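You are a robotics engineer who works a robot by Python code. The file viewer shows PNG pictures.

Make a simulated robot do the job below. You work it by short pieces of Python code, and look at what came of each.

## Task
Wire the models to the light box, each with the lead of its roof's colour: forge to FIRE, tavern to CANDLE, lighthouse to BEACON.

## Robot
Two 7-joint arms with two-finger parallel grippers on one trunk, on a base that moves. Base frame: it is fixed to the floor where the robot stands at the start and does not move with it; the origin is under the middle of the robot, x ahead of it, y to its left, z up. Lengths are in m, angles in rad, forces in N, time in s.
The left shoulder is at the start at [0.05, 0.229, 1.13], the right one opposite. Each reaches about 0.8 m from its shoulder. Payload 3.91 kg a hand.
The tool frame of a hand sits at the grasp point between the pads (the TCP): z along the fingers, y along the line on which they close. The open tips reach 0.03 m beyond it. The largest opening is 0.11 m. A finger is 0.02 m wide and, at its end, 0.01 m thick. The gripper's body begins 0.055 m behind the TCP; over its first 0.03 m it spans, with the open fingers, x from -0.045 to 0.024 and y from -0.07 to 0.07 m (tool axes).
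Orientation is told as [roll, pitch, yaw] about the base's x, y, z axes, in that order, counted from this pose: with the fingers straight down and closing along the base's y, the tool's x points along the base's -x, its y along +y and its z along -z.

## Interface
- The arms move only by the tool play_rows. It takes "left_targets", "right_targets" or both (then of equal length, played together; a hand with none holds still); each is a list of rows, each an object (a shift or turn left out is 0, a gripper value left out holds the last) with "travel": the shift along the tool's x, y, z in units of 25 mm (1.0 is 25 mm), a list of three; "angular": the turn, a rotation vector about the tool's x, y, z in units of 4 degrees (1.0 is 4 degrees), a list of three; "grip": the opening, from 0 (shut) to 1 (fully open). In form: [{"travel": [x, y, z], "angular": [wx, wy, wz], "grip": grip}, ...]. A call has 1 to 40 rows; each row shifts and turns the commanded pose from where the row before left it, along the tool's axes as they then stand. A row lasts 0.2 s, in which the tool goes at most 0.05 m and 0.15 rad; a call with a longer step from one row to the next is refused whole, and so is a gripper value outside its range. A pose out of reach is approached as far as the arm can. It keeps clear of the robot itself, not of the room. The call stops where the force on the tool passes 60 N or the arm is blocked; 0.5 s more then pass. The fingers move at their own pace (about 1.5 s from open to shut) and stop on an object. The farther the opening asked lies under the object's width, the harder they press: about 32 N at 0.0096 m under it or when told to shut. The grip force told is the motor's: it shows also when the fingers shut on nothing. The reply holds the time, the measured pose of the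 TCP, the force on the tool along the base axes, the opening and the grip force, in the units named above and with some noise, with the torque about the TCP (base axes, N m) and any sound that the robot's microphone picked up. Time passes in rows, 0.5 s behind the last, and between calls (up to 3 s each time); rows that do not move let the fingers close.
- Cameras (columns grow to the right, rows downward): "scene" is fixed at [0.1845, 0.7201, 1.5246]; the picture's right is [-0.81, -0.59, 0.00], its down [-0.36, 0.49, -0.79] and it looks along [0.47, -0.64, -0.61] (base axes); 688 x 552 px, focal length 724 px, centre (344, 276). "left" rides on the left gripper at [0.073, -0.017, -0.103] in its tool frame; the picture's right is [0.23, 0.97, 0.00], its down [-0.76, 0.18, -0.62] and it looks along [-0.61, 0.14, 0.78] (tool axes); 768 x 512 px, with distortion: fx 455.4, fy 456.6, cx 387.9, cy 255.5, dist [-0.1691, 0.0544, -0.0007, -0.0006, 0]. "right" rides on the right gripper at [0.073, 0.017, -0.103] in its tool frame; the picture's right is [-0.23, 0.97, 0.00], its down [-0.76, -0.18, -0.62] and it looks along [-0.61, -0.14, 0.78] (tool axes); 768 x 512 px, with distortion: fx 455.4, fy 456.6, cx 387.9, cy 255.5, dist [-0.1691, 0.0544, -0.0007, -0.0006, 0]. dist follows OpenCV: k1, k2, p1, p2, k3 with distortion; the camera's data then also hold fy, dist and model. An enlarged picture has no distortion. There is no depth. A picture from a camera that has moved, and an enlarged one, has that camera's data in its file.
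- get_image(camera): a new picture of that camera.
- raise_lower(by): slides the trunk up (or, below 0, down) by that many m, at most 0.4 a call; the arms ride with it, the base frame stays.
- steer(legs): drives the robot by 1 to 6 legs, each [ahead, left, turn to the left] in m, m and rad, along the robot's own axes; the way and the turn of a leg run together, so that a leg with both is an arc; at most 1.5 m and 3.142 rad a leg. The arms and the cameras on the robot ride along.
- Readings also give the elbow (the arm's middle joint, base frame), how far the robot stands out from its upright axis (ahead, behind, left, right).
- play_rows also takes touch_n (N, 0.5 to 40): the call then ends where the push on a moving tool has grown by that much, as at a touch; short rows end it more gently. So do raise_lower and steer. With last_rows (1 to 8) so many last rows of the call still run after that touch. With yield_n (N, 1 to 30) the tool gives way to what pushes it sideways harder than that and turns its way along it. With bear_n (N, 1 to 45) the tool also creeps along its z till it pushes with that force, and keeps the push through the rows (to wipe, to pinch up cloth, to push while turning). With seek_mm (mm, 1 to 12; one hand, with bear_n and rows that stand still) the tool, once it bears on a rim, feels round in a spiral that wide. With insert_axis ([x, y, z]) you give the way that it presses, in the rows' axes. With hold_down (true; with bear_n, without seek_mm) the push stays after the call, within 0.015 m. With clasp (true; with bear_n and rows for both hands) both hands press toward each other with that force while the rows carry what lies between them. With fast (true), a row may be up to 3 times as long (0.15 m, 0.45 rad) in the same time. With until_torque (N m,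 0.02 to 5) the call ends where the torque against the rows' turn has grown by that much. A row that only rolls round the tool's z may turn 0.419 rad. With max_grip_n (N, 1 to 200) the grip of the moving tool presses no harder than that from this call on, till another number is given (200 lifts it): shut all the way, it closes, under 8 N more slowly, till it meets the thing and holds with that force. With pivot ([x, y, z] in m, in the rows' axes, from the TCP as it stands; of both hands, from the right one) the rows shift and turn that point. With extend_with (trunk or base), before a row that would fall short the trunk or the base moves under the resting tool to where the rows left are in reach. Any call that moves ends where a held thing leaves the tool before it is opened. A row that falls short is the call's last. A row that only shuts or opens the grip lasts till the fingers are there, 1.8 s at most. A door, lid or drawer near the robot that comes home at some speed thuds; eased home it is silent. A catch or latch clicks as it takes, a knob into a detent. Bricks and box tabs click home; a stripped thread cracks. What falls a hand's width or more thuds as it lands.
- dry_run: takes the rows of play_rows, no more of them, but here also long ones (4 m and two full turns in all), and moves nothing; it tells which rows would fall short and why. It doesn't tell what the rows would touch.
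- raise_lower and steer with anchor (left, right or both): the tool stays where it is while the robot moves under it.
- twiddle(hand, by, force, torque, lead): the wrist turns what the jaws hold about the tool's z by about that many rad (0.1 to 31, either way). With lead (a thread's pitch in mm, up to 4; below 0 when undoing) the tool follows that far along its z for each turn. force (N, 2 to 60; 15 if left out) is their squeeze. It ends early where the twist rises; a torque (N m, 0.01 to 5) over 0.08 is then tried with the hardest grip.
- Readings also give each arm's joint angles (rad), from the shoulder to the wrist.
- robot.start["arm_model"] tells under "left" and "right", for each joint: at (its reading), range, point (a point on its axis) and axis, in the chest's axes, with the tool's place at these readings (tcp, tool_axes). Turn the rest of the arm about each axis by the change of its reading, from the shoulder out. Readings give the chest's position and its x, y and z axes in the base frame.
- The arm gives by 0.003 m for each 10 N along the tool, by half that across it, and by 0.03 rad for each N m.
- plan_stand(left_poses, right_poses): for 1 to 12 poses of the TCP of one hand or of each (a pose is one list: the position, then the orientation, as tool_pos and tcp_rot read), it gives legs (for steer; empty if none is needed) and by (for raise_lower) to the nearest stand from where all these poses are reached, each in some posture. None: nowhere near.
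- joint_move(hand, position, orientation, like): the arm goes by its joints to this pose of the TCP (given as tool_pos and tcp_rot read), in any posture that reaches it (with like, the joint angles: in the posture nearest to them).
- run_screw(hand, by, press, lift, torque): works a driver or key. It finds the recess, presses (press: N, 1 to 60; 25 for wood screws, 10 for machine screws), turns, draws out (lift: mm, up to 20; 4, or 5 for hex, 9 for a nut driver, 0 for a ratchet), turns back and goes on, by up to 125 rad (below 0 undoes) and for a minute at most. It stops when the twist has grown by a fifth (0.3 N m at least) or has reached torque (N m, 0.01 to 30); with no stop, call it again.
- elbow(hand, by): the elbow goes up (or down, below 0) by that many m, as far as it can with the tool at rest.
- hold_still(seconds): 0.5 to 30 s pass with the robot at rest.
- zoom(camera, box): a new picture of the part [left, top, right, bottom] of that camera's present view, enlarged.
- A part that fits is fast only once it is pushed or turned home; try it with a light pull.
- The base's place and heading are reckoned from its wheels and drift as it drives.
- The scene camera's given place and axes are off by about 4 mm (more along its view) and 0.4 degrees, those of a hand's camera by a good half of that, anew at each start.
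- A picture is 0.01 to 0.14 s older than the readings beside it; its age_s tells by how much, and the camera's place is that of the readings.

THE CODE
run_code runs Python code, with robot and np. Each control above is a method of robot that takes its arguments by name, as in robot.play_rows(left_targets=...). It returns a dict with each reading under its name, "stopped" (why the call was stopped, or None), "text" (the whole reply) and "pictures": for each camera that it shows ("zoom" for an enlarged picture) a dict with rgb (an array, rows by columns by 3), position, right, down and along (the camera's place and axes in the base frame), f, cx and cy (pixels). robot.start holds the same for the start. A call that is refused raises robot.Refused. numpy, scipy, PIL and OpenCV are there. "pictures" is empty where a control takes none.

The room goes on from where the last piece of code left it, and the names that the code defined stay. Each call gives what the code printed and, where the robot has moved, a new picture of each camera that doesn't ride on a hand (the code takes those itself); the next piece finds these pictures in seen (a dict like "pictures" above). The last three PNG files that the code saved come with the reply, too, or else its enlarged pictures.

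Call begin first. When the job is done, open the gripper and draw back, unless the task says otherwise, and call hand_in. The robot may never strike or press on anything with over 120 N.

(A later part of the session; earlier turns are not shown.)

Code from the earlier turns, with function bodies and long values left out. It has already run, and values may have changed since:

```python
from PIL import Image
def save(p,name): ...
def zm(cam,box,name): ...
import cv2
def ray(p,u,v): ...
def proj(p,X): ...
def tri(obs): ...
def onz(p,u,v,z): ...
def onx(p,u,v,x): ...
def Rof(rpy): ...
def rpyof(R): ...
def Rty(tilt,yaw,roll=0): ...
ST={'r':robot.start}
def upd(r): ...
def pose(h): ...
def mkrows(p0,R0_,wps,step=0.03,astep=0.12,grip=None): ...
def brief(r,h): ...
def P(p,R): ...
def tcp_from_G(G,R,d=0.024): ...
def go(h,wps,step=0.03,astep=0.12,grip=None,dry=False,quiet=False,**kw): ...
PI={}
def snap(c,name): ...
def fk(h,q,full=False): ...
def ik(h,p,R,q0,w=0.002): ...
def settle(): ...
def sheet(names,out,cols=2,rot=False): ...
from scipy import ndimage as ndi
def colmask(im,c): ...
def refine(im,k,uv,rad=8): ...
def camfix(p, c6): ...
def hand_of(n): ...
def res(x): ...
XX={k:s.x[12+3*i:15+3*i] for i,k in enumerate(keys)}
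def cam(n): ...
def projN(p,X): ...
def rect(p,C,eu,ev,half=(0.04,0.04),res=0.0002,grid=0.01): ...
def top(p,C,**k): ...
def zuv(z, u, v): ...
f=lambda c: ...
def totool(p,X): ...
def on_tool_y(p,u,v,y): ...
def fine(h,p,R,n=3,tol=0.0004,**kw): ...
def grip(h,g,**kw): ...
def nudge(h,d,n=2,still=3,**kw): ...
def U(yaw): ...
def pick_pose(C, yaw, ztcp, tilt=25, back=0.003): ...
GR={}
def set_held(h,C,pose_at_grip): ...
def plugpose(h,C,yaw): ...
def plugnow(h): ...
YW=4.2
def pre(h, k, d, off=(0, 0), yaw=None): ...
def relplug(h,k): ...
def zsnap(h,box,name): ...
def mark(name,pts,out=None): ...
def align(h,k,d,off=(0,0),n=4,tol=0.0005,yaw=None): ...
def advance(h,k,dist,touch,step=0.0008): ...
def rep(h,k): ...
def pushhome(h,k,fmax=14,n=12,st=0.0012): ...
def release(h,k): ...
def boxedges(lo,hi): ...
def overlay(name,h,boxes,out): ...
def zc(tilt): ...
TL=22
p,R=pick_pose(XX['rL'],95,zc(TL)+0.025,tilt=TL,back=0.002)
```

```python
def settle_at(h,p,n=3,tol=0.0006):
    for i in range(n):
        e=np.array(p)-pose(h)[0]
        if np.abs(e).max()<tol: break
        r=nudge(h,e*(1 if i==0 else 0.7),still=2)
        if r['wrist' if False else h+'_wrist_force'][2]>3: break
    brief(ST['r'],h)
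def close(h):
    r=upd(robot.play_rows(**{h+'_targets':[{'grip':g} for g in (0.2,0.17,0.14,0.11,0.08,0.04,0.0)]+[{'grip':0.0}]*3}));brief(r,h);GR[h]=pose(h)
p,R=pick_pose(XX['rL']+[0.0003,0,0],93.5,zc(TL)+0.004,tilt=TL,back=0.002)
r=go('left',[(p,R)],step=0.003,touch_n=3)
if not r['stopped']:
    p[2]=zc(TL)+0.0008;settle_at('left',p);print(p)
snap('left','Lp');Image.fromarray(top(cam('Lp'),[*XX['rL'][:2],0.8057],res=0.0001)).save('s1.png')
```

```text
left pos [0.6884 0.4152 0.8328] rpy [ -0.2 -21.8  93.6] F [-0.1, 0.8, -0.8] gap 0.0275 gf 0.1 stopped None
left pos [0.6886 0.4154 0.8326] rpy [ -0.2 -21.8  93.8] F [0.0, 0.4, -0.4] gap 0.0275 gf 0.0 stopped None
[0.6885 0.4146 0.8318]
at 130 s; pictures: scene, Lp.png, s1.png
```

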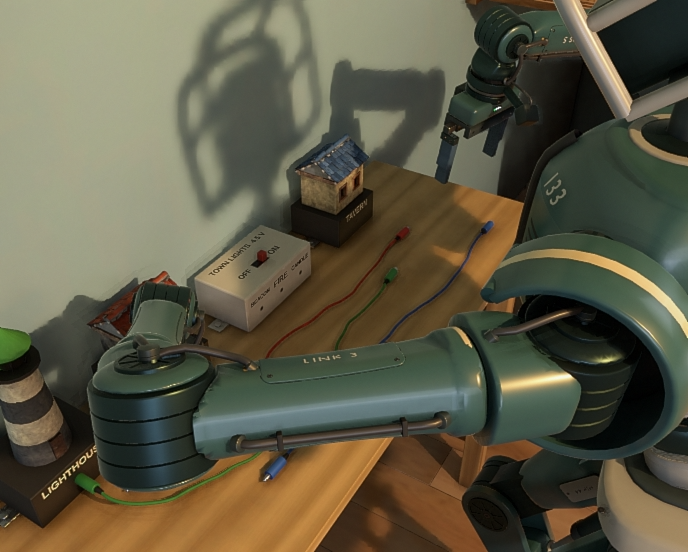

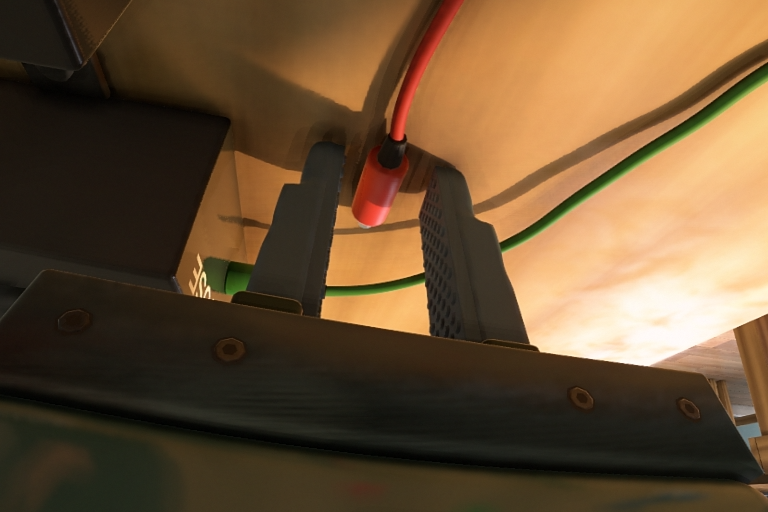

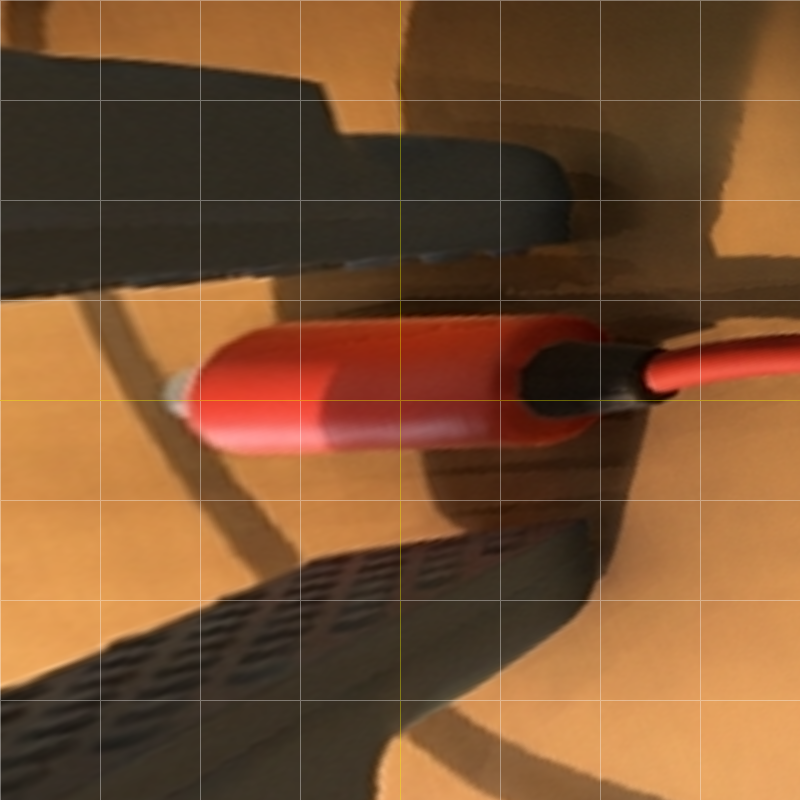

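```python
r=nudge('left',(0,0,-0.0009));brief(r,'left')
close('left');set_held('left',(0.688,0.426,0.8057),GR['left'])
snap('left','Lg')
r=nudge('left',(-0.008,0,0.022),n=4);brief(r,'left')
if 0.009<r['left_finger_gap']<0.014:
    wps=[plugpose('left',C,y) for C,y in [((0.668,0.41,0.84),80),((0.668,0.37,0.84),50),((0.678,0.32,0.838),20),((0.69,0.293,0.832),YW)]]
    t=go('left',wps,step=0.01,astep=0.07,dry=True)
    if 'every row' in t:
        go('left',wps,step=0.01,astep=0.07); settle(); snap('left','Lc')
        print(relplug('left','FO'),ST['r']['left_joint angles'],ST['r']['left_elbow'])
```

```text
left pos [0.6887 0.4154 0.8323] rpy [ -0.2 -21.8  93.8] F [0.9, -0.1, 0.2] gap 0.0275 gf 0.2 stopped None
left pos [0.6886 0.4152 0.8323] rpy [ -0.2 -21.9  93.8] F [0.3, 0.1, 0.4] gap 0.0116 gf 21.7 stopped None
{'c': array([-0.0001,  0.    ,  0.0287]), 'a': array([-0.9275,  0.    ,  0.3737]), 'tilt': np.float64(21.944194181812534)}
left pos [0.6818 0.4137 0.8532] rpy [ -0.2 -21.8  93.8] F [-0.4, -0.9, 0.6] gap 0.0116 gf 21.5 stopped None
every row is in reach
left pos [0.6772 0.2932 0.8579] rpy [  0.1 -21.8   4.4] F [0.4, 0.3, 0.5] gap 0.0116 gf 22.3 stopped None
('tip ahead/left/up mm', array([-34.8,   1.8,   6.1]), 'yaw,pitch', array([ 4.5, -0.1])) [1.763, 0.806, -2.147, 2.056, -2.079, 1.03, -1.716] [0.479, 0.5273, 1.1654]
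at 141 s; pictures: scene, Lg.png, Lc.png
```

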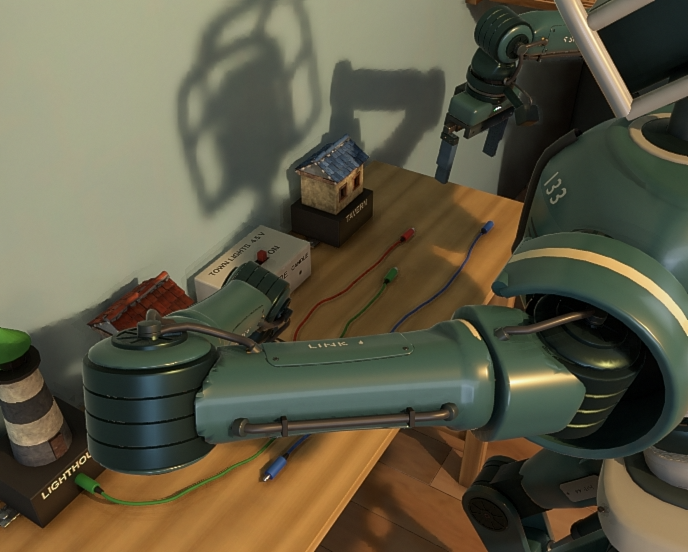

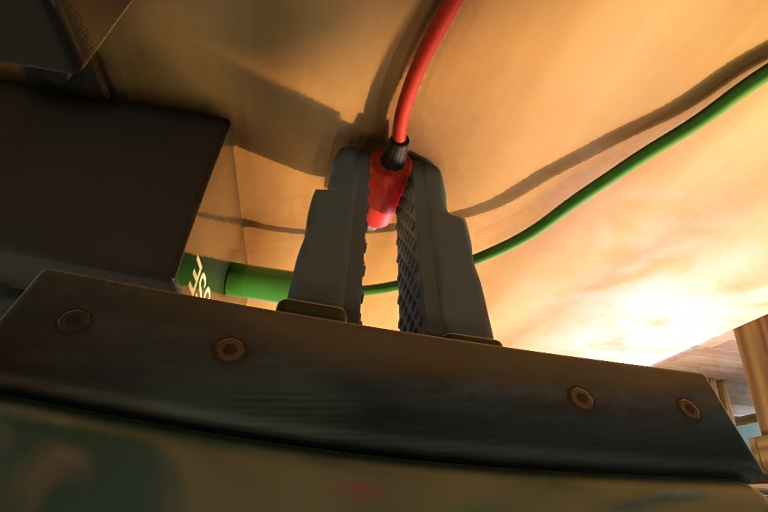

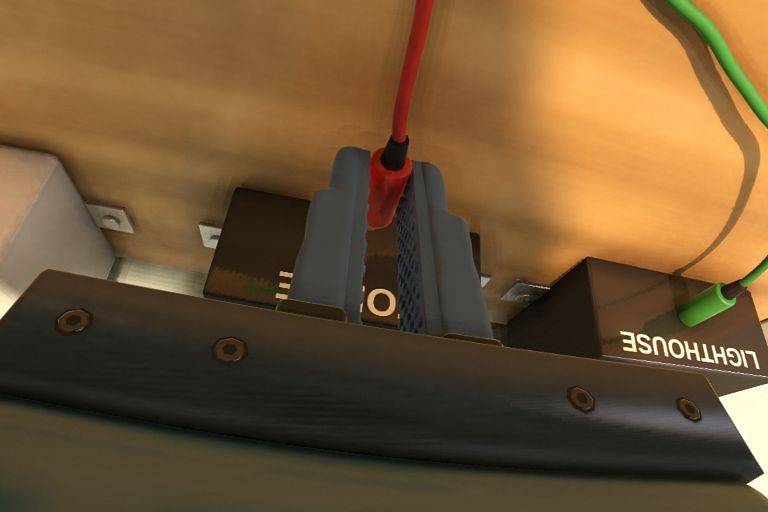

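```python
def check(h,k,name='Lz'):
    zsnap(h,[290,130,490,290],name)
    C,a=plugnow(h)
    mark(name,[(XX[k],(0,255,255)),(C+a*0.023,(255,0,255)),(C+a*0.014,(255,255,0)),(C-a*0.014,(255,255,0)),(C-a*0.024,(255,0,0))])
align('left','FO',0.008,off=(0.0005,0.0003))
check('left','FO')
```

```text
('tip ahead/left/up mm', array([-8.1, -1.4,  1.2]), 'yaw,pitch', array([ 4.5, -0.1])) [0.2405, 0.0639, 1.1332]
('tip ahead/left/up mm', array([-7.5,  1.6,  0.1]), 'yaw,pitch', array([ 4.5, -0.1])) [0.2405, 0.0639, 1.1332]
('tip ahead/left/up mm', array([-8.3, -0.3, -0.3]), 'yaw,pitch', array([ 4.5, -0.1])) [0.2405, 0.0639, 1.1332]
('tip ahead/left/up mm', array([-7.4, -0.4, -0.2]), 'yaw,pitch', array([ 4.5, -0.1])) [0.2405, 0.0639, 1.1332]
at 149 s; pictures: scene, Lz.png
```

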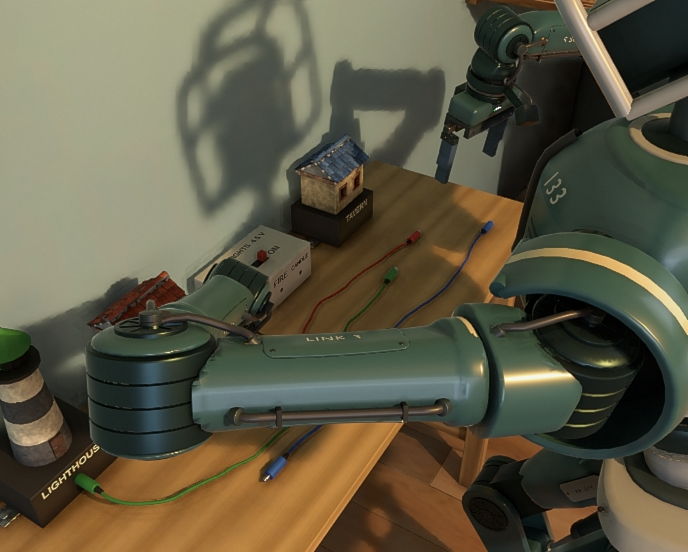

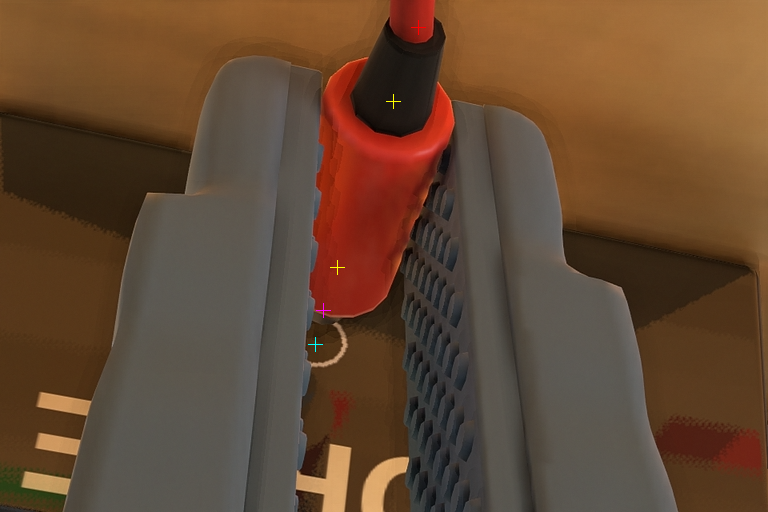

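```python
r=nudge('left',U(YW+90)*0.0005+U(YW)*0.002+[0,0,-0.0003]);rep('left','FO')
r=advance('left','FO',0.011,4)
check('left','FO')
```

```text
[-6.2  0.5 -0.3] [ 4.5 -0.1] F [ 0.2 -0.6  0.1] T [-0.03, -0.05, 0.01] None []
('tip ahead/left/up mm', array([ 2.3,  0.1, -0.7]), 'yaw,pitch', array([ 4.5, -0.2])) F ahead/left/up [-0.9 -0.1 -1. ] stopped in row 14 (left hand): the force on the tool changed by as much as was asked; the commanded pose now lies on the row's line, as far along as the tool got
at 153 s; pictures: scene, Lz.png
```

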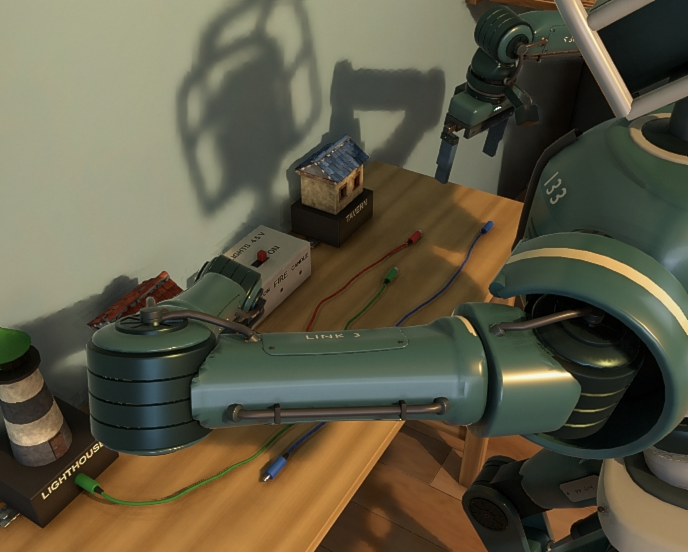

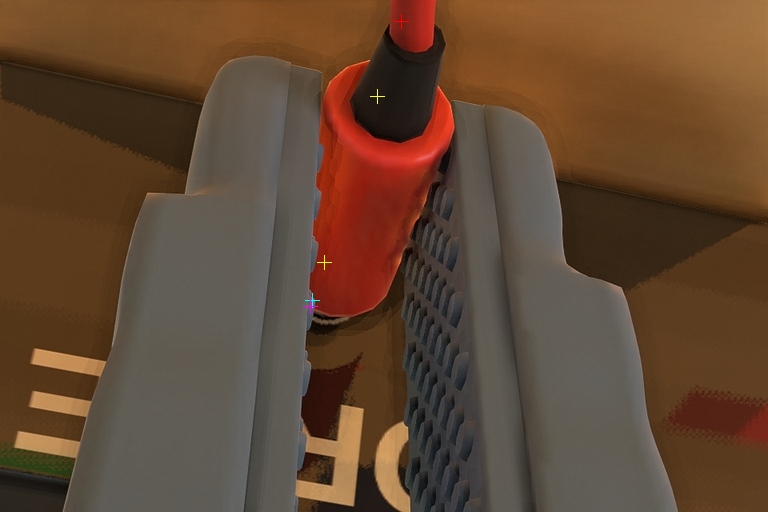

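```python
pushhome('left','FO',n=16)
check('left','FO')
```

```text
[ 2.4  0.1 -0.7] [ 4.4 -0.5] F [-2.9  0.6 -1.4] T [-0.01, 0.11, -0.05] None []
[ 3.2  0.3 -0.7] [ 4.3 -0.5] F [-4.6 -1.4 -2.2] T [-0.05, 0.23, 0.03] None []
[ 4.9  1.2 -0.5] [ 4.5 -0.7] F [-6.   1.2 -0.9] T [0.0, 0.19, 0.03] None []
[ 5.2  1.1 -0.5] [ 4.4 -0.7] F [-6.9  0.4  0.1] T [-0.04, 0.23, 0.04] None []
[6.1 0.3 0.3] [ 4.3 -0.9] F [-8.3  0.7 -1. ] T [0.03, 0.2, -0.02] None []
[ 7.3  1.1 -0.3] [ 4.4 -0.7] F [-6.9 -0.1 -1.6] T [0.0, 0.19, -0.01] None []
[10.2 -0.1 -0.4] [ 4.3 -0.7] F [-7.7 -1.1 -1.3] T [-0.03, 0.23, -0.04] None ['heard: snap']
[10.2 -0.1 -0.4] [ 4.3 -0.7] F [-6.5 -0.7 -1.4] T [-0.04, 0.23, -0.02] None []
[10.4 -0.  -0.5] [ 4.4 -0.7] F [-10.5  -1.2  -1.5] T [-0.04, 0.24, 0.0] None []
[10.5 -0.1 -0.6] [ 4.3 -0.9] F [-11.8  -0.2  -0.7] T [-0.03, 0.3, -0.03] None []
[10.6  0.3  0.3] [ 4.1 -1.3] F [-13.4  -1.4  -2.4] T [-0.03, 0.38, -0.02] None []
[10.6  0.3  0.2] [ 4.1 -1.3] F [-15.3   0.2   0.3] T [-0.06, 0.41, -0.02] None []
at 167 s; pictures: scene, Lz.png
```

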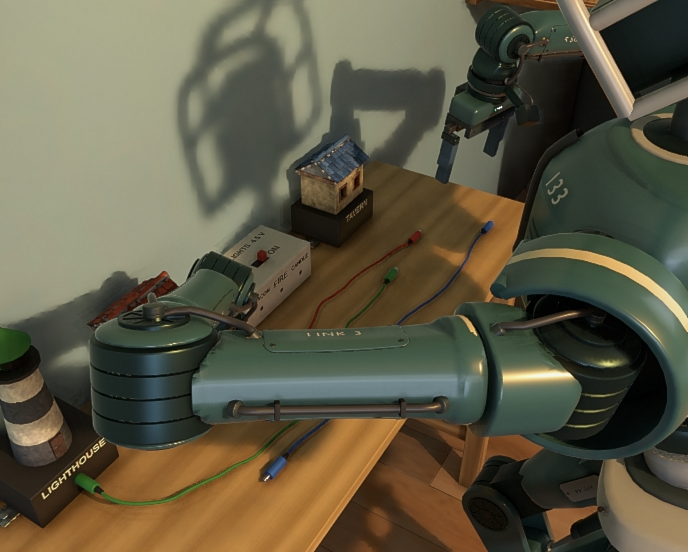

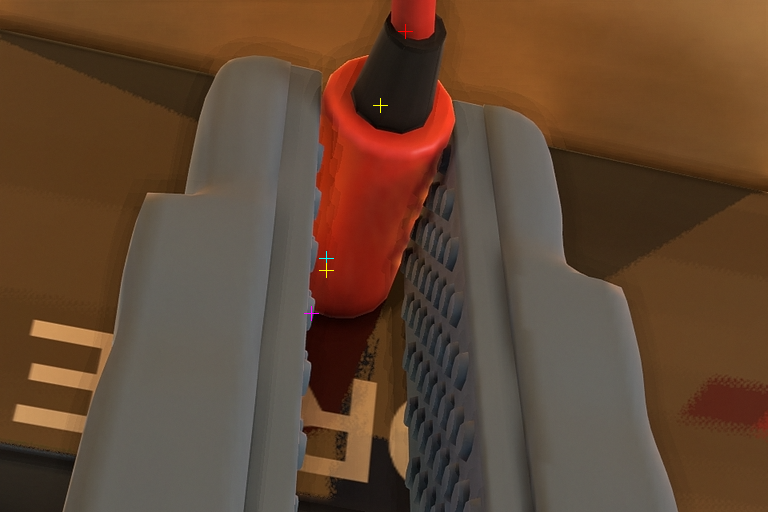

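```python
def release(h,k):
    for i in range(7):
        F=np.array(ST['r'][h+'_wrist_force'])
        if F@U(YW)>-4: break
        nudge(h,-U(YW)*(0.0022 if F@U(YW)<-10 else 0.0013)+[0,0,np.clip(F[2],-3,3)*0.0001]);rep(h,k)
    r=upd(robot.play_rows(**{h+'_targets':[{'grip':g} for g in (0.08,0.12,0.16,0.2,0.23,0.23,0.23)]}));brief(r,h)
    r=nudge(h,-U(YW)*0.02+[0,0,0.035],n=6,still=0);brief(r,h)
release('left','FO')
p,R=pose('left')
go('left',[(p+[-0.05,0,0.05],R)])
go('left',[((0.56,0.26,1.05),Rty(-10,10))],grip=1.0);settle();snap('left','La')
go('right',[((0.58,-0.08,1.05),Rty(-10,-5))]);settle();snap('right','Ra')
def tmap(items,out):
    Image.fromarray(np.vstack([top(cam(n),(0.64,0.05,0.803),half=(0.52,0.17),res=0.0008,grid=0.05) for n in items])).save(out)
tmap(['La','Ra'],'s2.png')
```

```text
[10.6  0.3  0.2] [ 4.1 -1.3] F [-14.2   0.4  -2.2] T [0.0, 0.43, 0.01] None []
[10.6  0.4  0.4] [ 4.2 -0.9] F [-6.8 -0.  -2.7] T [-0.04, 0.26, 0.0] None []
[10.7  0.4  0.4] [ 4.3 -0.6] F [-5.3 -0.8 -3.2] T [-0.03, 0.2, -0.01] None []
[10.6  0.3  0.5] [ 4.3 -0.5] F [-3.2  0.8 -2.1] T [-0.02, 0.12, -0.01] None []
left pos [0.7244 0.2963 0.8523] rpy [ -0.1 -21.8   4. ] F [-0.4, 0.8, -1.6] gap 0.0251 gf 0.1 stopped None
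left pos [0.7028 0.2941 0.8884] rpy [  0.1 -21.8   4. ] F [0.1, -0.2, 0.1] gap 0.0251 gf 0.0 stopped None
left pos [0.6556 0.294  0.9378] rpy [ -0.1 -21.9   4. ] F [0.5, 0.1, 0.0] gap 0.0251 gf 0.0 stopped None
left pos [0.5569 0.2613 1.0514] rpy [ 0.2 10.1 10.4] F [-0.1, 0.3, 0.4] gap 0.1094 gf 0.0 stopped None
right pos [ 0.581  -0.0813  1.0513] rpy [-0.2 10.3 -5.2] F [-0.6, 0.1, -0.1] gap 0.1101 gf 0.1 stopped None
at 179 s; pictures: scene, La.png, Ra.png, s2.png
```

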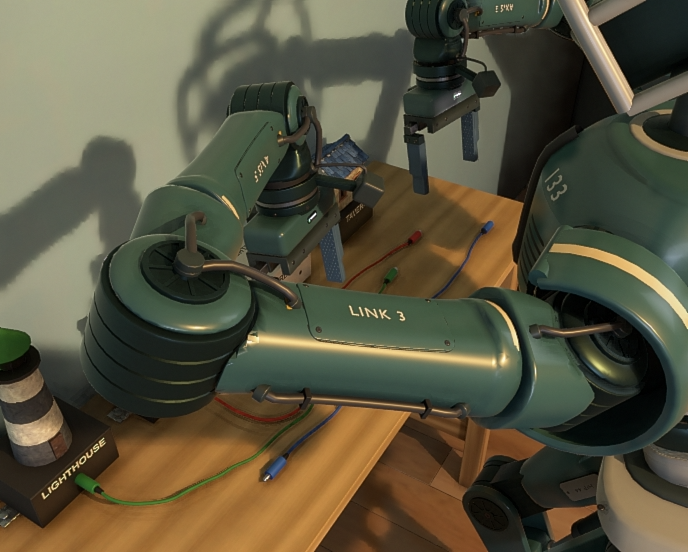

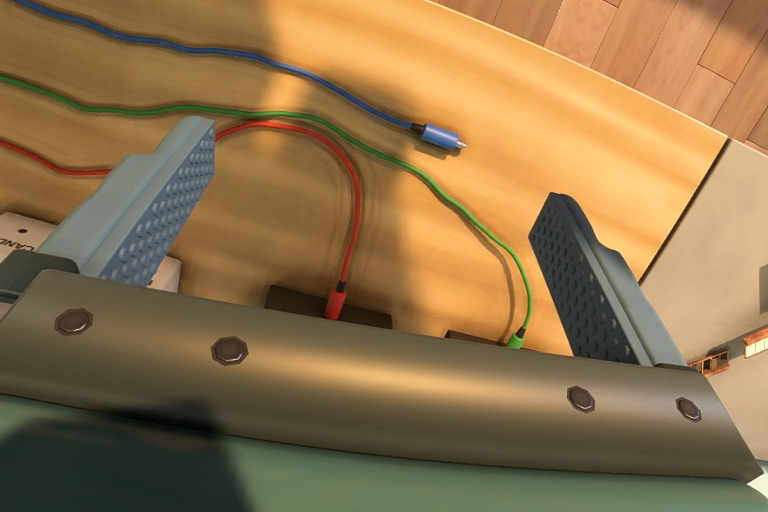

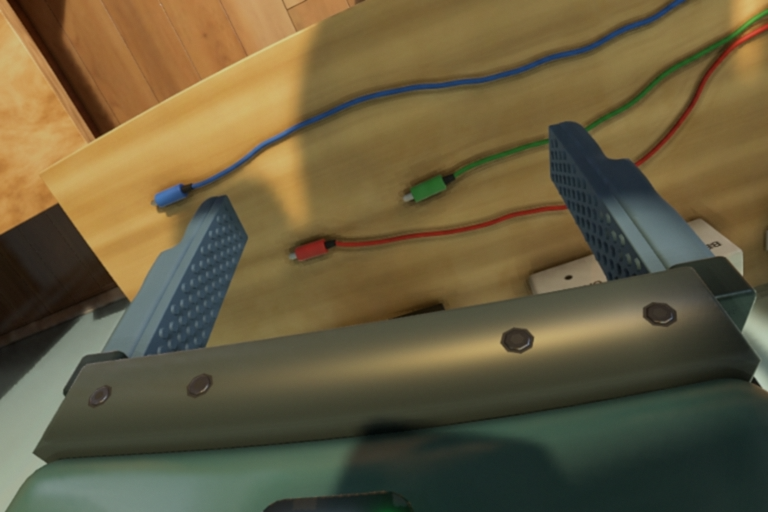

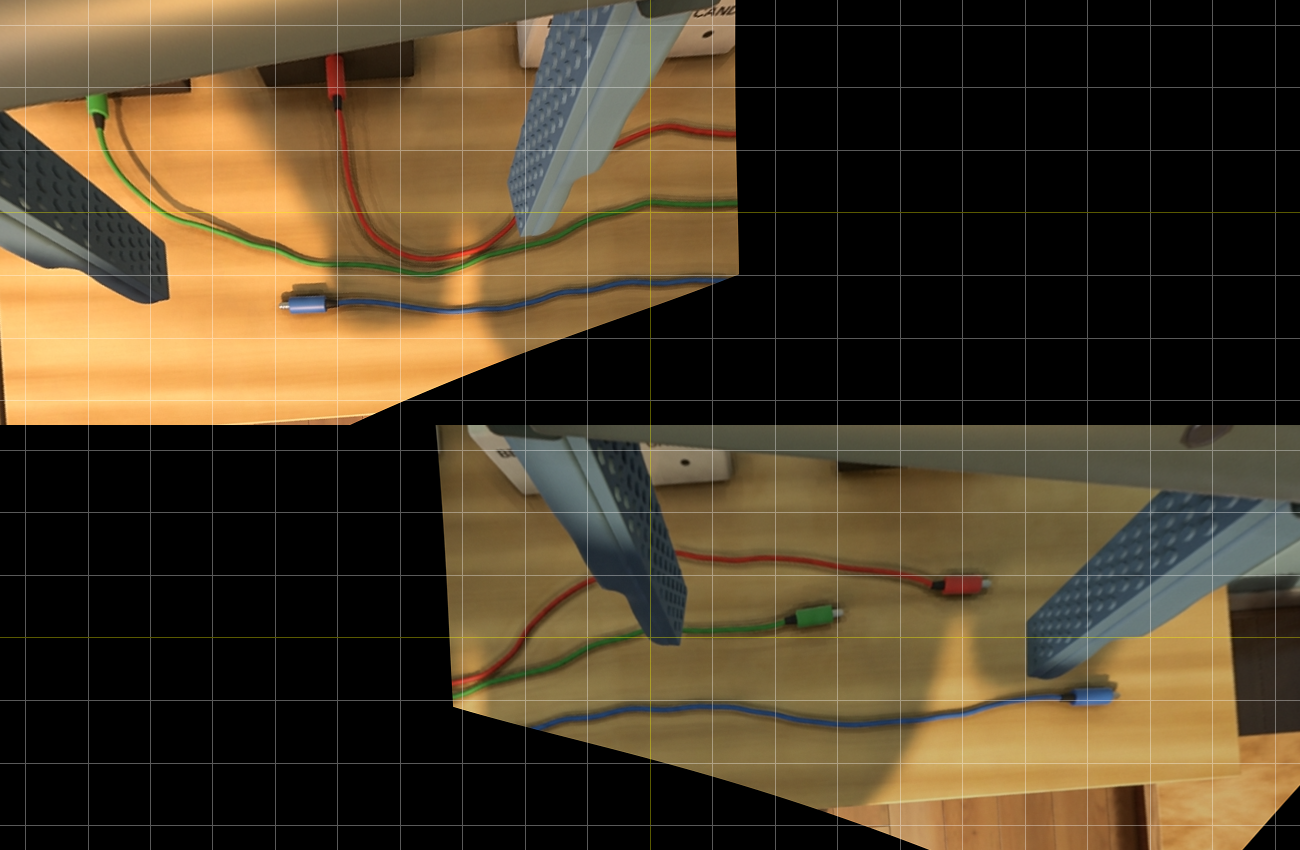

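```python
def findplug(name,C0,col,half=0.035,res=0.0002,out=None):
    C0=np.array([C0[0],C0[1],0.8057]);im=top(cam(name),C0,half=(half,half),res=res,grid=0)
    m=colmask(im,col);m=ndi.binary_fill_holes(ndi.binary_closing(m,iterations=6))
    k=int(0.0075/res)|1;m=cv2.morphologyEx(m.astype('u1'),cv2.MORPH_OPEN,cv2.getStructuringElement(cv2.MORPH_ELLIPSE,(k,k)))
    lab,n=ndi.label(m);l=1+np.argmax([(lab==i+1).sum() for i in range(n)])
    ys,xs=np.nonzero(lab==l);hull=cv2.convexHull(np.c_[xs,ys].astype('f4'))
    (cx,cy),(w,h),ang=cv2.minAreaRect(hull)
    if w<h: w,h,ang=h,w,ang+90
    d=np.array([-np.sin(np.radians(ang)),-np.cos(np.radians(ang))])
    C=C0+np.array([-(cy*res-half),-(cx*res-half),0]);yaw=np.degrees(np.arctan2(d[1],d[0]))
    print('plug',C,'yaw',round(yaw,1),round((yaw+360)%360-180,1),'size',round(w*res,4),round(h*res,4))
    if out:
        im=top(cam(name),C0,half=(half,half),res=res);cv2.polylines(im,[cv2.boxPoints(((cx,cy),(w,h),ang)).astype(int)],True,(255,0,255),1);Image.fromarray(im).resize((700,700)).save(out)
    return C,yaw
go('left',[((0.56,0.40,1.05),Rty(5,10))])
Cg,yg=findplug('Ra',(0.657,-0.08),'g')
yg=yg if yg<0 else yg-180
p,R=pick_pose(Cg,yg,zc(25)+0.035,tilt=25,back=0.002)
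wps=[(p+[0,0,0.07],R),(p,R)]
t=go('right',wps,dry=True)
if 'every row' in t:
    go('right',wps,grip=0.27);settle();snap('right','Rp');print(ST['r']['right_joint angles'],ST['r']['right_elbow'])
    Cg,yg=findplug('Rp',Cg,'g',out='s1.png')
```

```text
left pos [0.5615 0.4017 1.0508] rpy [-0.2 -5.2 10.1] F [-0.4, -0.8, 0.0] gap 0.1094 gf 0.1 stopped None
plug [ 0.6565 -0.081   0.8057] yaw 98.7 -81.3 size 0.0294 0.0146
every row is in reach
right pos [ 0.657  -0.0663  0.8639] rpy [ -0.1 -25.  -81.3] F [-0.3, 0.1, -0.4] gap 0.0297 gf 0.0 stopped None
[1.634, 0.485, -1.958, 1.895, -1.73, 1.642, -0.216] [0.6017, -0.2641, 1.1412]
plug [ 0.658  -0.0855  0.8057] yaw 98.9 -81.1 size 0.0323 0.013
at 185 s; pictures: scene, Rp.png, s1.png
```

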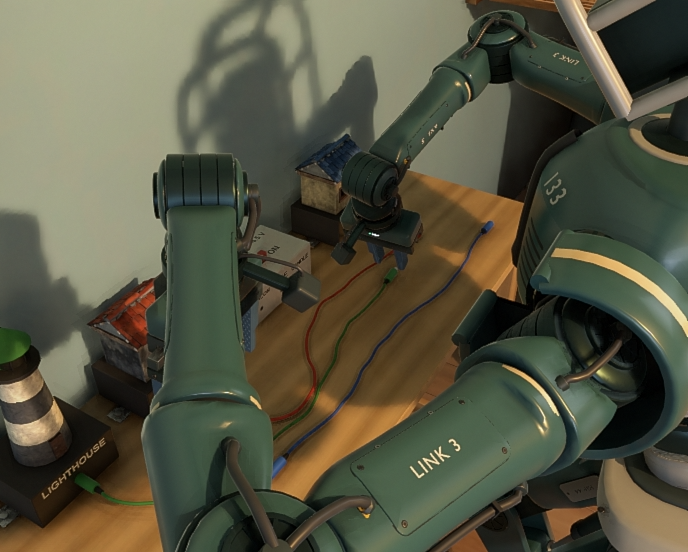

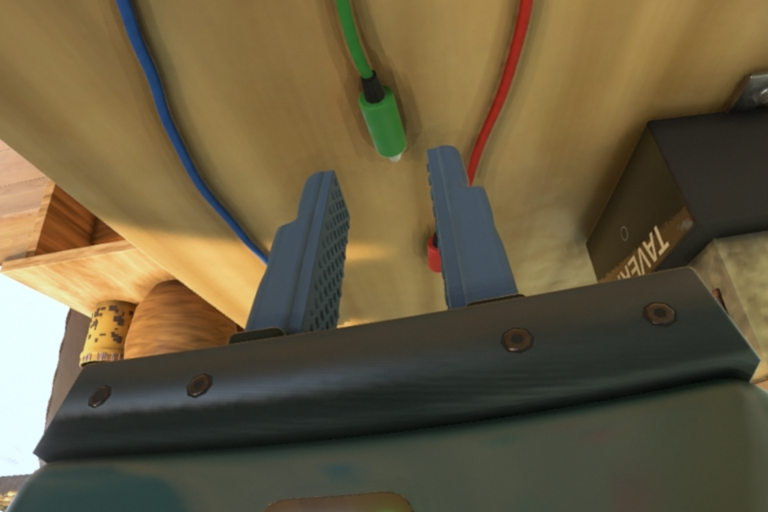

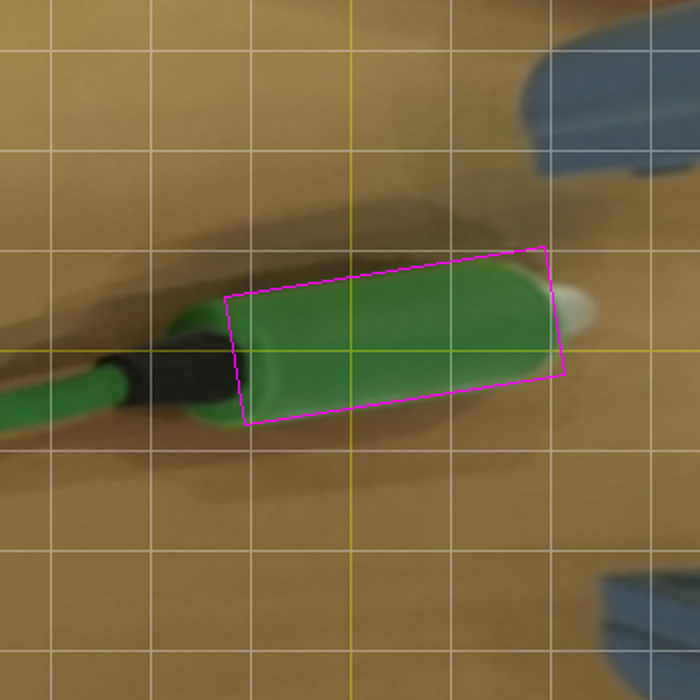

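```python
def pick(h,C,yaw,tilt=25):
    p,R=pick_pose(C,yaw,zc(tilt)+0.004,tilt=tilt,back=0.002)
    r=go(h,[(p,R)],step=0.004,touch_n=3)
    if r['stopped']: return False
    p[2]=zc(tilt)+0.0007;settle_at(h,p);print('aim',p)
    e=pose(h)[0][2]-zc(tilt)
    if e>0.0013: r=nudge(h,(0,0,-(e-0.0005)));brief(r,h)
    snap(h,h[0].upper()+'p');Image.fromarray(top(cam(h[0].upper()+'p'),[*C[:2],0.8057],res=0.0001)).save('s1.png')
    return True
Cg=np.array([0.6572,-0.082,0.8057])
ok=pick('right',Cg,-81)
```

```text
right pos [ 0.6521 -0.0698  0.8354] rpy [  0.2 -25.  -81. ] F [-0.9, 0.2, 0.7] gap 0.0297 gf 0.0 stopped None
right pos [ 0.6565 -0.0697  0.8313] rpy [  0.2 -25.  -81. ] F [-0.1, 0.1, 0.1] gap 0.0297 gf 0.0 stopped None
aim [ 0.6552 -0.0694  0.8315]
at 190 s; pictures: scene, Rp.png, s1.png
```

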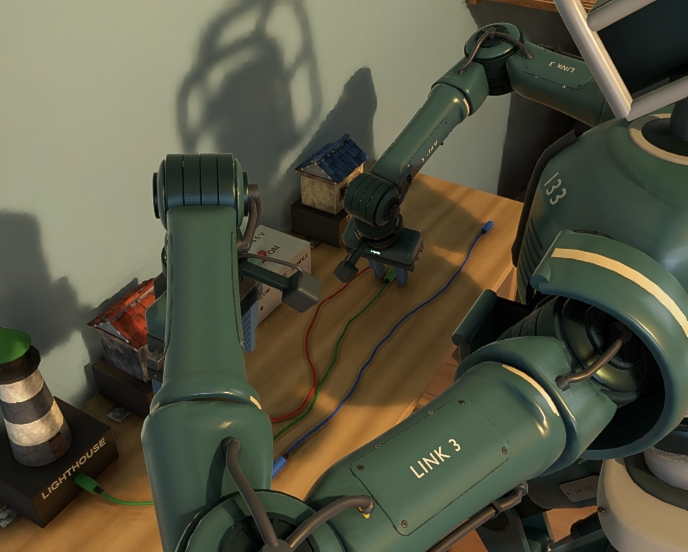

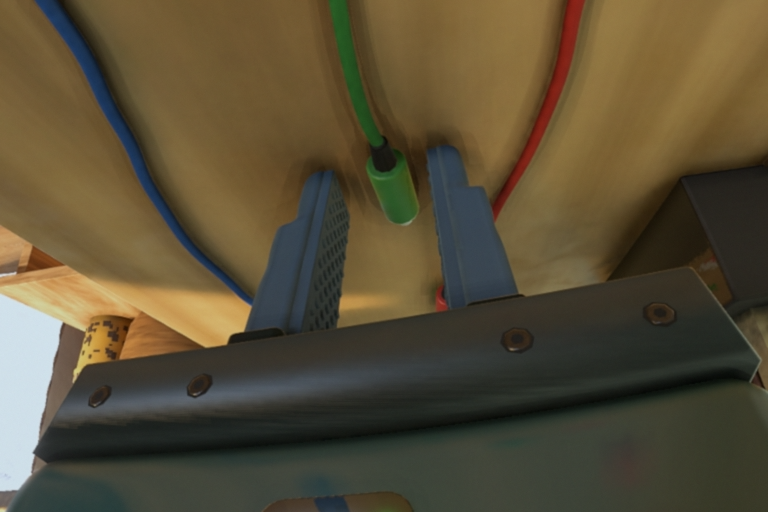

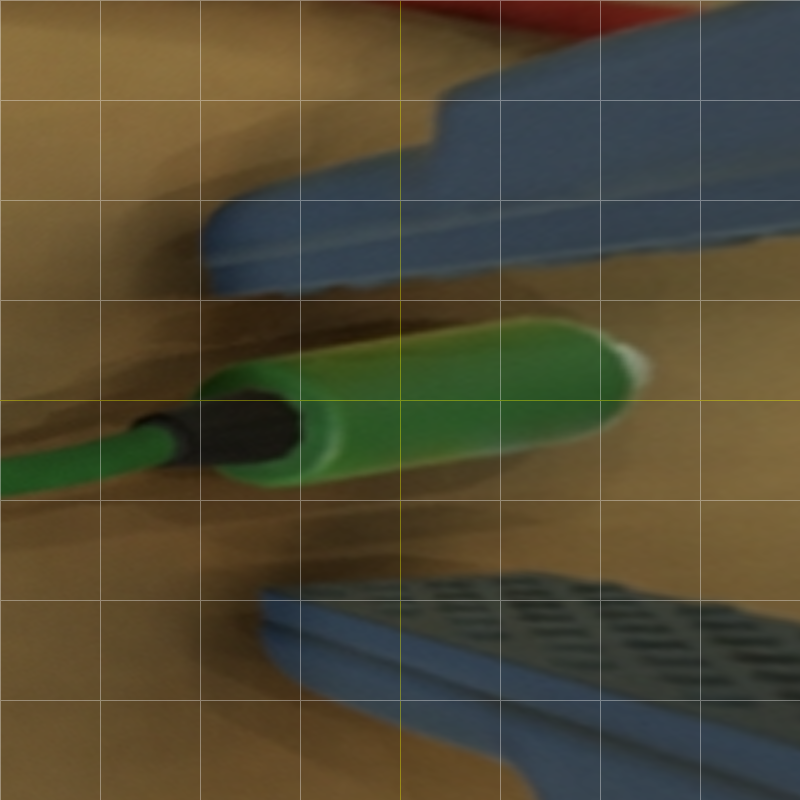

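```python
p=PI['Rp'];print('cam in tool (last reading)',totool(p,p['position']))
for i in range(3):
    r=settle();brief(r,'right');print(r['chest position'])
    q=snap('right','Rq');print(totool(q,q['position']))
q=cam('Rq')
for uv,y in [((428,151),.01485),((332,171),-.01485)]: print(uv,on_tool_y(q,*uv,y))
for y in (0.01485,-0.01485):
    t,R=pose('right');print(y,proj(q,t+R@[0.01,y,0.03]))
```

```text
cam in tool (last reading) [ 0.0741  0.014  -0.103 ]
right pos [ 0.6566 -0.0697  0.8313] rpy [  0.2 -25.  -81. ] F [-0.8, -1.1, 0.6] gap 0.0297 gf 0.1 stopped None
[0.2402, 0.0634, 1.1322]
[ 0.074   0.0138 -0.1029]
right pos [ 0.6566 -0.0697  0.8313] rpy [  0.2 -25.  -81. ] F [-0.5, -0.3, 0.1] gap 0.0297 gf 0.0 stopped None
[0.2402, 0.0634, 1.1322]
[ 0.0741  0.0139 -0.103 ]
right pos [ 0.6566 -0.0697  0.8313] rpy [  0.2 -25.  -81. ] F [0.3, -0.6, -0.4] gap 0.0297 gf 0.1 stopped None
[0.2402, 0.0634, 1.1322]
[ 0.0741  0.0139 -0.103 ]
(428, 151) [ 0.1074  0.0149 -0.1716]
(332, 171) [ 0.0211 -0.0148  0.0075]
0.01485 [436.4282 149.2951]
-0.01485 [348.5055 167.9333]
at 191 s; pictures: scene, Rq.png
```

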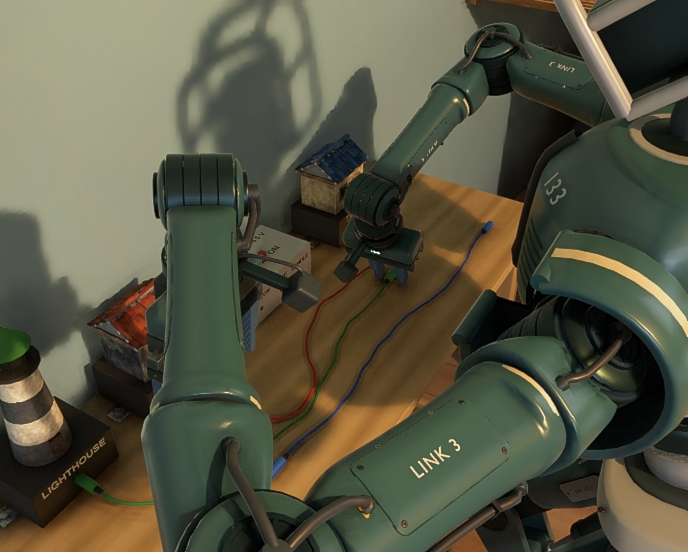

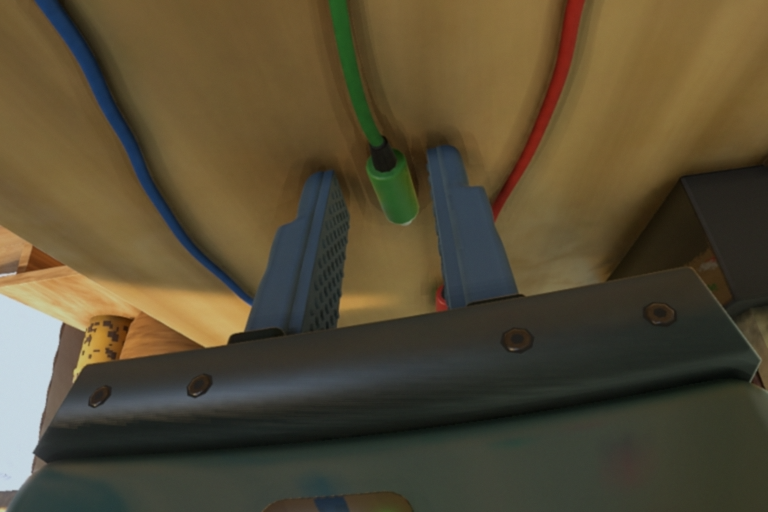

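```python
for n,p in PI.items():
    if p.get('tool') is None: continue
    h=p.get('hand',hand_of(n)); nom=np.array([0.073,-0.017 if h=='left' else 0.017,-0.103])
    t,R=p['tool']; d=p['position']-(t+R@nom)
    print(n,h,'tool axes',(R.T@d*1000).round(1),'base',(d*1000).round(1),'along',R.T@p['along'])
r=robot.get_image(camera='right');print(r['text']);print(r.keys())
```

```text
L1 left tool axes [-0.3 -1.2  0.4] base [ 0.4 -1.2 -0.4] along [-0.6073  0.1418  0.7818]
R1 right tool axes [1.5 0.7 1.1] base [-1.6  0.6 -1.1] along [-0.6069 -0.1387  0.7826]
R2 right tool axes [-0.1  0.7  0.9] base [-0.6  0.7 -0.7] along [-0.6068 -0.1404  0.7824]
L3 left tool axes [ 1.3 -1.1 -0.4] base [-1.2 -1.3  0.4] along [-0.6066  0.1403  0.7825]
R3 right tool axes [0.  1.3 0.6] base [-0.1  1.3 -0.6] along [-0.6075 -0.1435  0.7812]
CL0 left tool axes [-0.5 -2.9  0.2] base [ 0.8 -2.8 -0.2] along [-0.6072  0.1417  0.7819]
CL1 left tool axes [-0.4 -2.2  0.1] base [ 0.6 -2.1 -0. ] along [-0.6061  0.1425  0.7825]
CL2 left tool axes [ 0.2 -1.8  0.9] base [ 0.4 -1.8 -0.9] along [-0.6081  0.1402  0.7814]
CL3 left tool axes [ 0.3 -0.7 -0.6] base [ 0.2 -0.8  0.6] along [-0.6073  0.1377  0.7825]
CL4 left tool axes [1.  0.4 0.4] base [-0.7 -0.8 -0.4] along [-0.6099  0.1415  0.7798]
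CL5 left tool axes [ 0.6 -1.4  0.5] base [-0.3 -1.5 -0.7] along [-0.6072  0.1412  0.7819]
CL6 left tool axes [ 1.9 -0.7  0.7] base [-1.6 -0.8 -1.2] along [-0.6079  0.1406  0.7815]
CR0 right tool axes [0.9 0.6 2.5] base [-0.9  0.5 -2.5] along [-0.6089 -0.144   0.7801]
CR1 right tool axes [1.4 0.9 1.3] base [-1.   0.8 -1.7] along [-0.6068 -0.1411  0.7822]
CR2 right tool axes [1.8 0.7 1.8] base [-1.4  0.6 -2.2] along [-0.6074 -0.1399  0.7821]
CR3 right tool axes [ 1.6 -0.3 -0.2] base [-1.6 -0.4 -0.3] along [-0.6068 -0.1417  0.7822]
CR4 right tool axes [2.1 0.5 2.1] base [-1.7  1.3 -2.1] along [-0.6067 -0.1382  0.7828]
CR5 right tool axes [-0.7 -1.9  1.3] base [-1.4 -1.4 -1.3] along [-0.6073 -0.1418  0.7817]
CR6 right tool axes [ 0.1 -1.6 -0.5] base [-1.6 -0.2  0.4] along [-0.6079 -0.139   0.7817]
CR7 right tool axes [ 1.4 -0.5  2. ] base [-1.4 -0.6 -2. ] along [-0.6079 -0.1397  0.7816]
Lt left tool axes [ 1.6 -0.4 -0.2] base [ 0.5 -1.5 -0.5] along [-0.6057  0.1424  0.7828]
Lp left tool axes [ 2.8 -0.9 -0.7] base [ 1.1 -2.8 -0.4] along [-0.6069  0.1421  0.782 ]
Lg left tool axes [ 2.7 -0.8 -0.8] base [ 1.  -2.7 -0.3] along [-0.6059  0.142   0.7828]
Lg2 left tool axes [1.4 0.4 0.4] base [-0.3 -1.2 -1. ] along [-0.6069  0.1398  0.7824]
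Lc left tool axes [-0.8 -0.8  0.3] base [ 0.9 -0.8  0. ] along [-0.6065  0.1399  0.7827]
Lz left tool axes [ 0.5 -0.6  1.6] base [ 0.2 -0.6 -1.7] along [-0.6062  0.1435  0.7822]
La left tool axes [-0.1 -1.2  0.8] base [ 0.2 -1.2 -0.8] along [-0.6072  0.1417  0.7819]
Ra right tool axes [2.1 0.8 1.5] base [-2.2  1.  -1.1] along [-0.6065 -0.1401  0.7827]
Rp right tool axes [ 1.1 -3.   0. ] base [-3.2  0.5 -0.5] along [-0.6075 -0.1412  0.7817]
Rq right tool axes [ 1.1 -3.1  0. ] base [-3.3  0.5 -0.5] along [-0.6076 -0.1412  0.7816]
taken
dict_keys(['stopped', 'text', 'taken', 'pictures'])
at 191 s; pictures: none, as the robot has not moved
```

```python
RC={};NOM={'left':np.array([0.073,-0.017,-0.103]),'right':np.array([0.073,0.017,-0.103])}
for h in NOM:
    Ms=[p['tool'][1].T@np.c_[p['right'],p['down'],p['along']] for n,p in PI.items() if p.get('tool') is not None and p.get('hand',hand_of(n))==h]
    U_,_,Vt=np.linalg.svd(np.mean(Ms,0));RC[h]=U_@Vt
def tool_from_pic(h,p):
    U_,_,Vt=np.linalg.svd(np.c_[p['right'],p['down'],p['along']]);R=U_@Vt@RC[h].T
    return p['position']-R@NOM[h],R
rawpose=pose
def pose(h):
    return tool_from_pic(h,robot.get_image(camera=h)['pictures'][h])
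for n,h,g,pts in [('Rq','right',0.0297,[(428,151),(332,171)]),('CR3','right',0.11,[(549,126),(226,196)]),('Lt','left',0.0217,[(427,165),(354,148)]),('CL6','left',0.11,[(553,193),(214,120)])]:
    t,R=tool_from_pic(h,PI[n]);q=cam(n)
    pr=[proj(q,t+R@[0.01,y,0.03]) for y in (g/2,-g/2)]
    print(n,pr,pts,'mid diff',np.mean(pts,0)-np.mean(pr,0))
print(pose('right')[0],rawpose('right')[0])
```

```text
Rq [array([426.0737, 148.4234]), array([338.3196, 167.2902])] [(428, 151), (332, 171)] mid diff [-2.1967  3.1432]
CR3 [array([548.6538, 124.1546]), array([229.4505, 192.4519])] [(549, 126), (226, 196)] mid diff [-1.5521  2.6967]
Lt [array([419.3962, 162.9714]), array([352.2496, 148.7907])] [(427, 165), (354, 148)] mid diff [4.6771 0.619 ]
CL6 [array([544.9939, 191.5041]), array([211.5094, 121.4357])] [(553, 193), (214, 120)] mid diff [5.2484 0.0301]
[ 0.6533 -0.0693  0.8308] [ 0.6566 -0.0697  0.8313]
at 191 s; pictures: none, as the robot has not moved
```

```python
NOM['left'][1]=-0.0186;NOM['right'][1]=0.0176
def brief(r,h):
    p,R=pose(h)
    print(h,'pos',p,'rpy',np.degrees(rpyof(R)).round(1),'F',r[h+'_wrist_force'],'gap',r[h+'_finger_gap'],'gf',r[h+'_grasp_force'],'stopped',r['stopped'])
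e=np.array([0.6552,-0.0694,0.8311])-pose('right')[0]
r=nudge('right',e);brief(r,'right')
close('right');set_held('right',Cg,GR['right'])
snap('right','Rg')
r=nudge('right',(0,0,0.022),n=4);brief(r,'right')
zsnap('right',[290,130,490,290],'Rz')
C,a=plugnow('right')
mark('Rz',[(C+a*0.023,(255,0,255)),(C+a*0.014,(255,255,0)),(C-a*0.014,(255,255,0)),(C-a*0.024,(255,0,0))])
```

```text
right pos [ 0.655  -0.0707  0.8308] rpy [  0.1 -24.9 -80.9] F [-1.5, 0.1, 2.0] gap 0.03 gf 1.0 stopped None
right pos [ 0.656  -0.0698  0.8298] rpy [ -0. -25. -81.] F [0.4, 0.1, 2.1] gap 0.0114 gf 23.5 stopped None
{'c': array([-0.0008,  0.    ,  0.027 ]), 'a': array([-0.906 ,  0.    ,  0.4233]), 'tilt': np.float64(25.043830451651214)}
right pos [ 0.6544 -0.069   0.8514] rpy [ -0.  -24.9 -81.1] F [-0.3, 0.4, -0.6] gap 0.0114 gf 24.2 stopped None
at 196 s; pictures: scene, Rg.png, Rz.png
```

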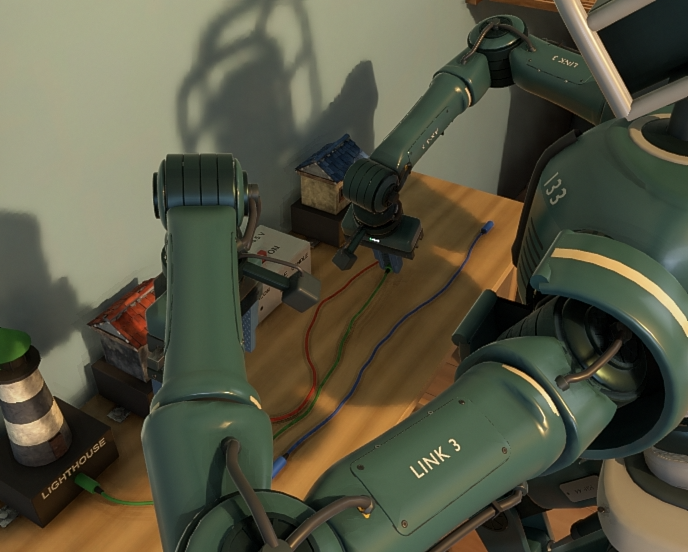

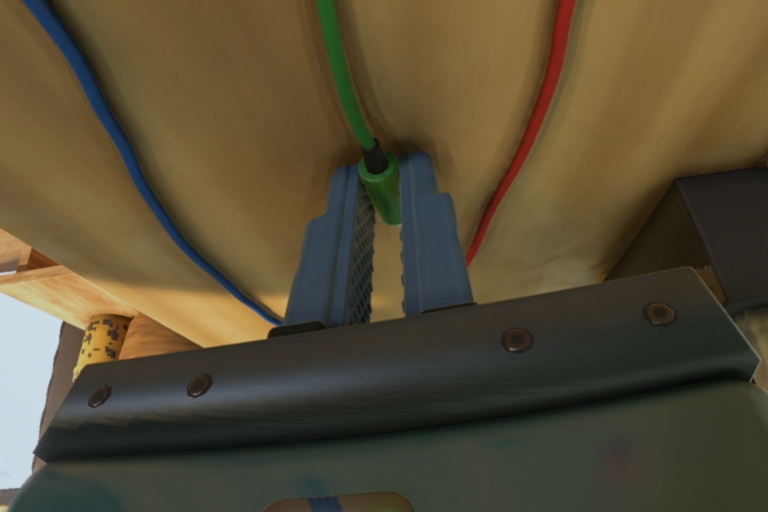

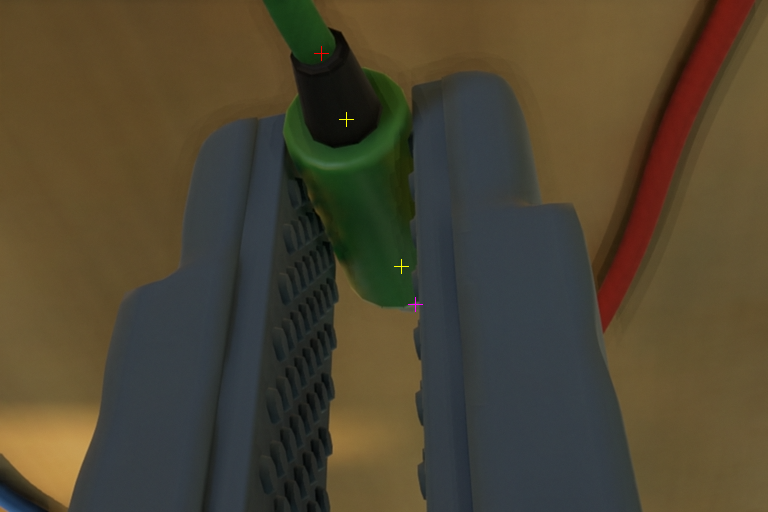

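```python
wps=[plugpose('right',C,y) for C,y in [((0.685,-0.055,0.835),-52),((0.702,0.01,0.838),-22),((0.708,0.075,0.838),-3),((0.708,0.116,0.832),YW)]]
t=go('right',wps,step=0.01,astep=0.07,dry=True)
if 'every row' in t:
    go('right',wps,step=0.01,astep=0.07); settle(); snap('right','Rc')
    print(relplug('right','BE'),ST['r']['right_joint angles'],ST['r']['right_elbow'])
```

```text
every row is in reach
right pos [0.6973 0.1144 0.8561] rpy [ -0.2 -25.2   4.3] F [-0.1, 0.3, 0.4] gap 0.0114 gf 23.9 stopped None
('tip ahead/left/up mm', array([-27.7,  -0.9,   7.9]), 'yaw,pitch', array([4.2, 0.2])) [1.642, 0.164, -1.977, 1.751, -2.042, 1.215, -1.386] [0.6206, -0.1692, 1.1463]
at 203 s; pictures: scene, Rc.png
```

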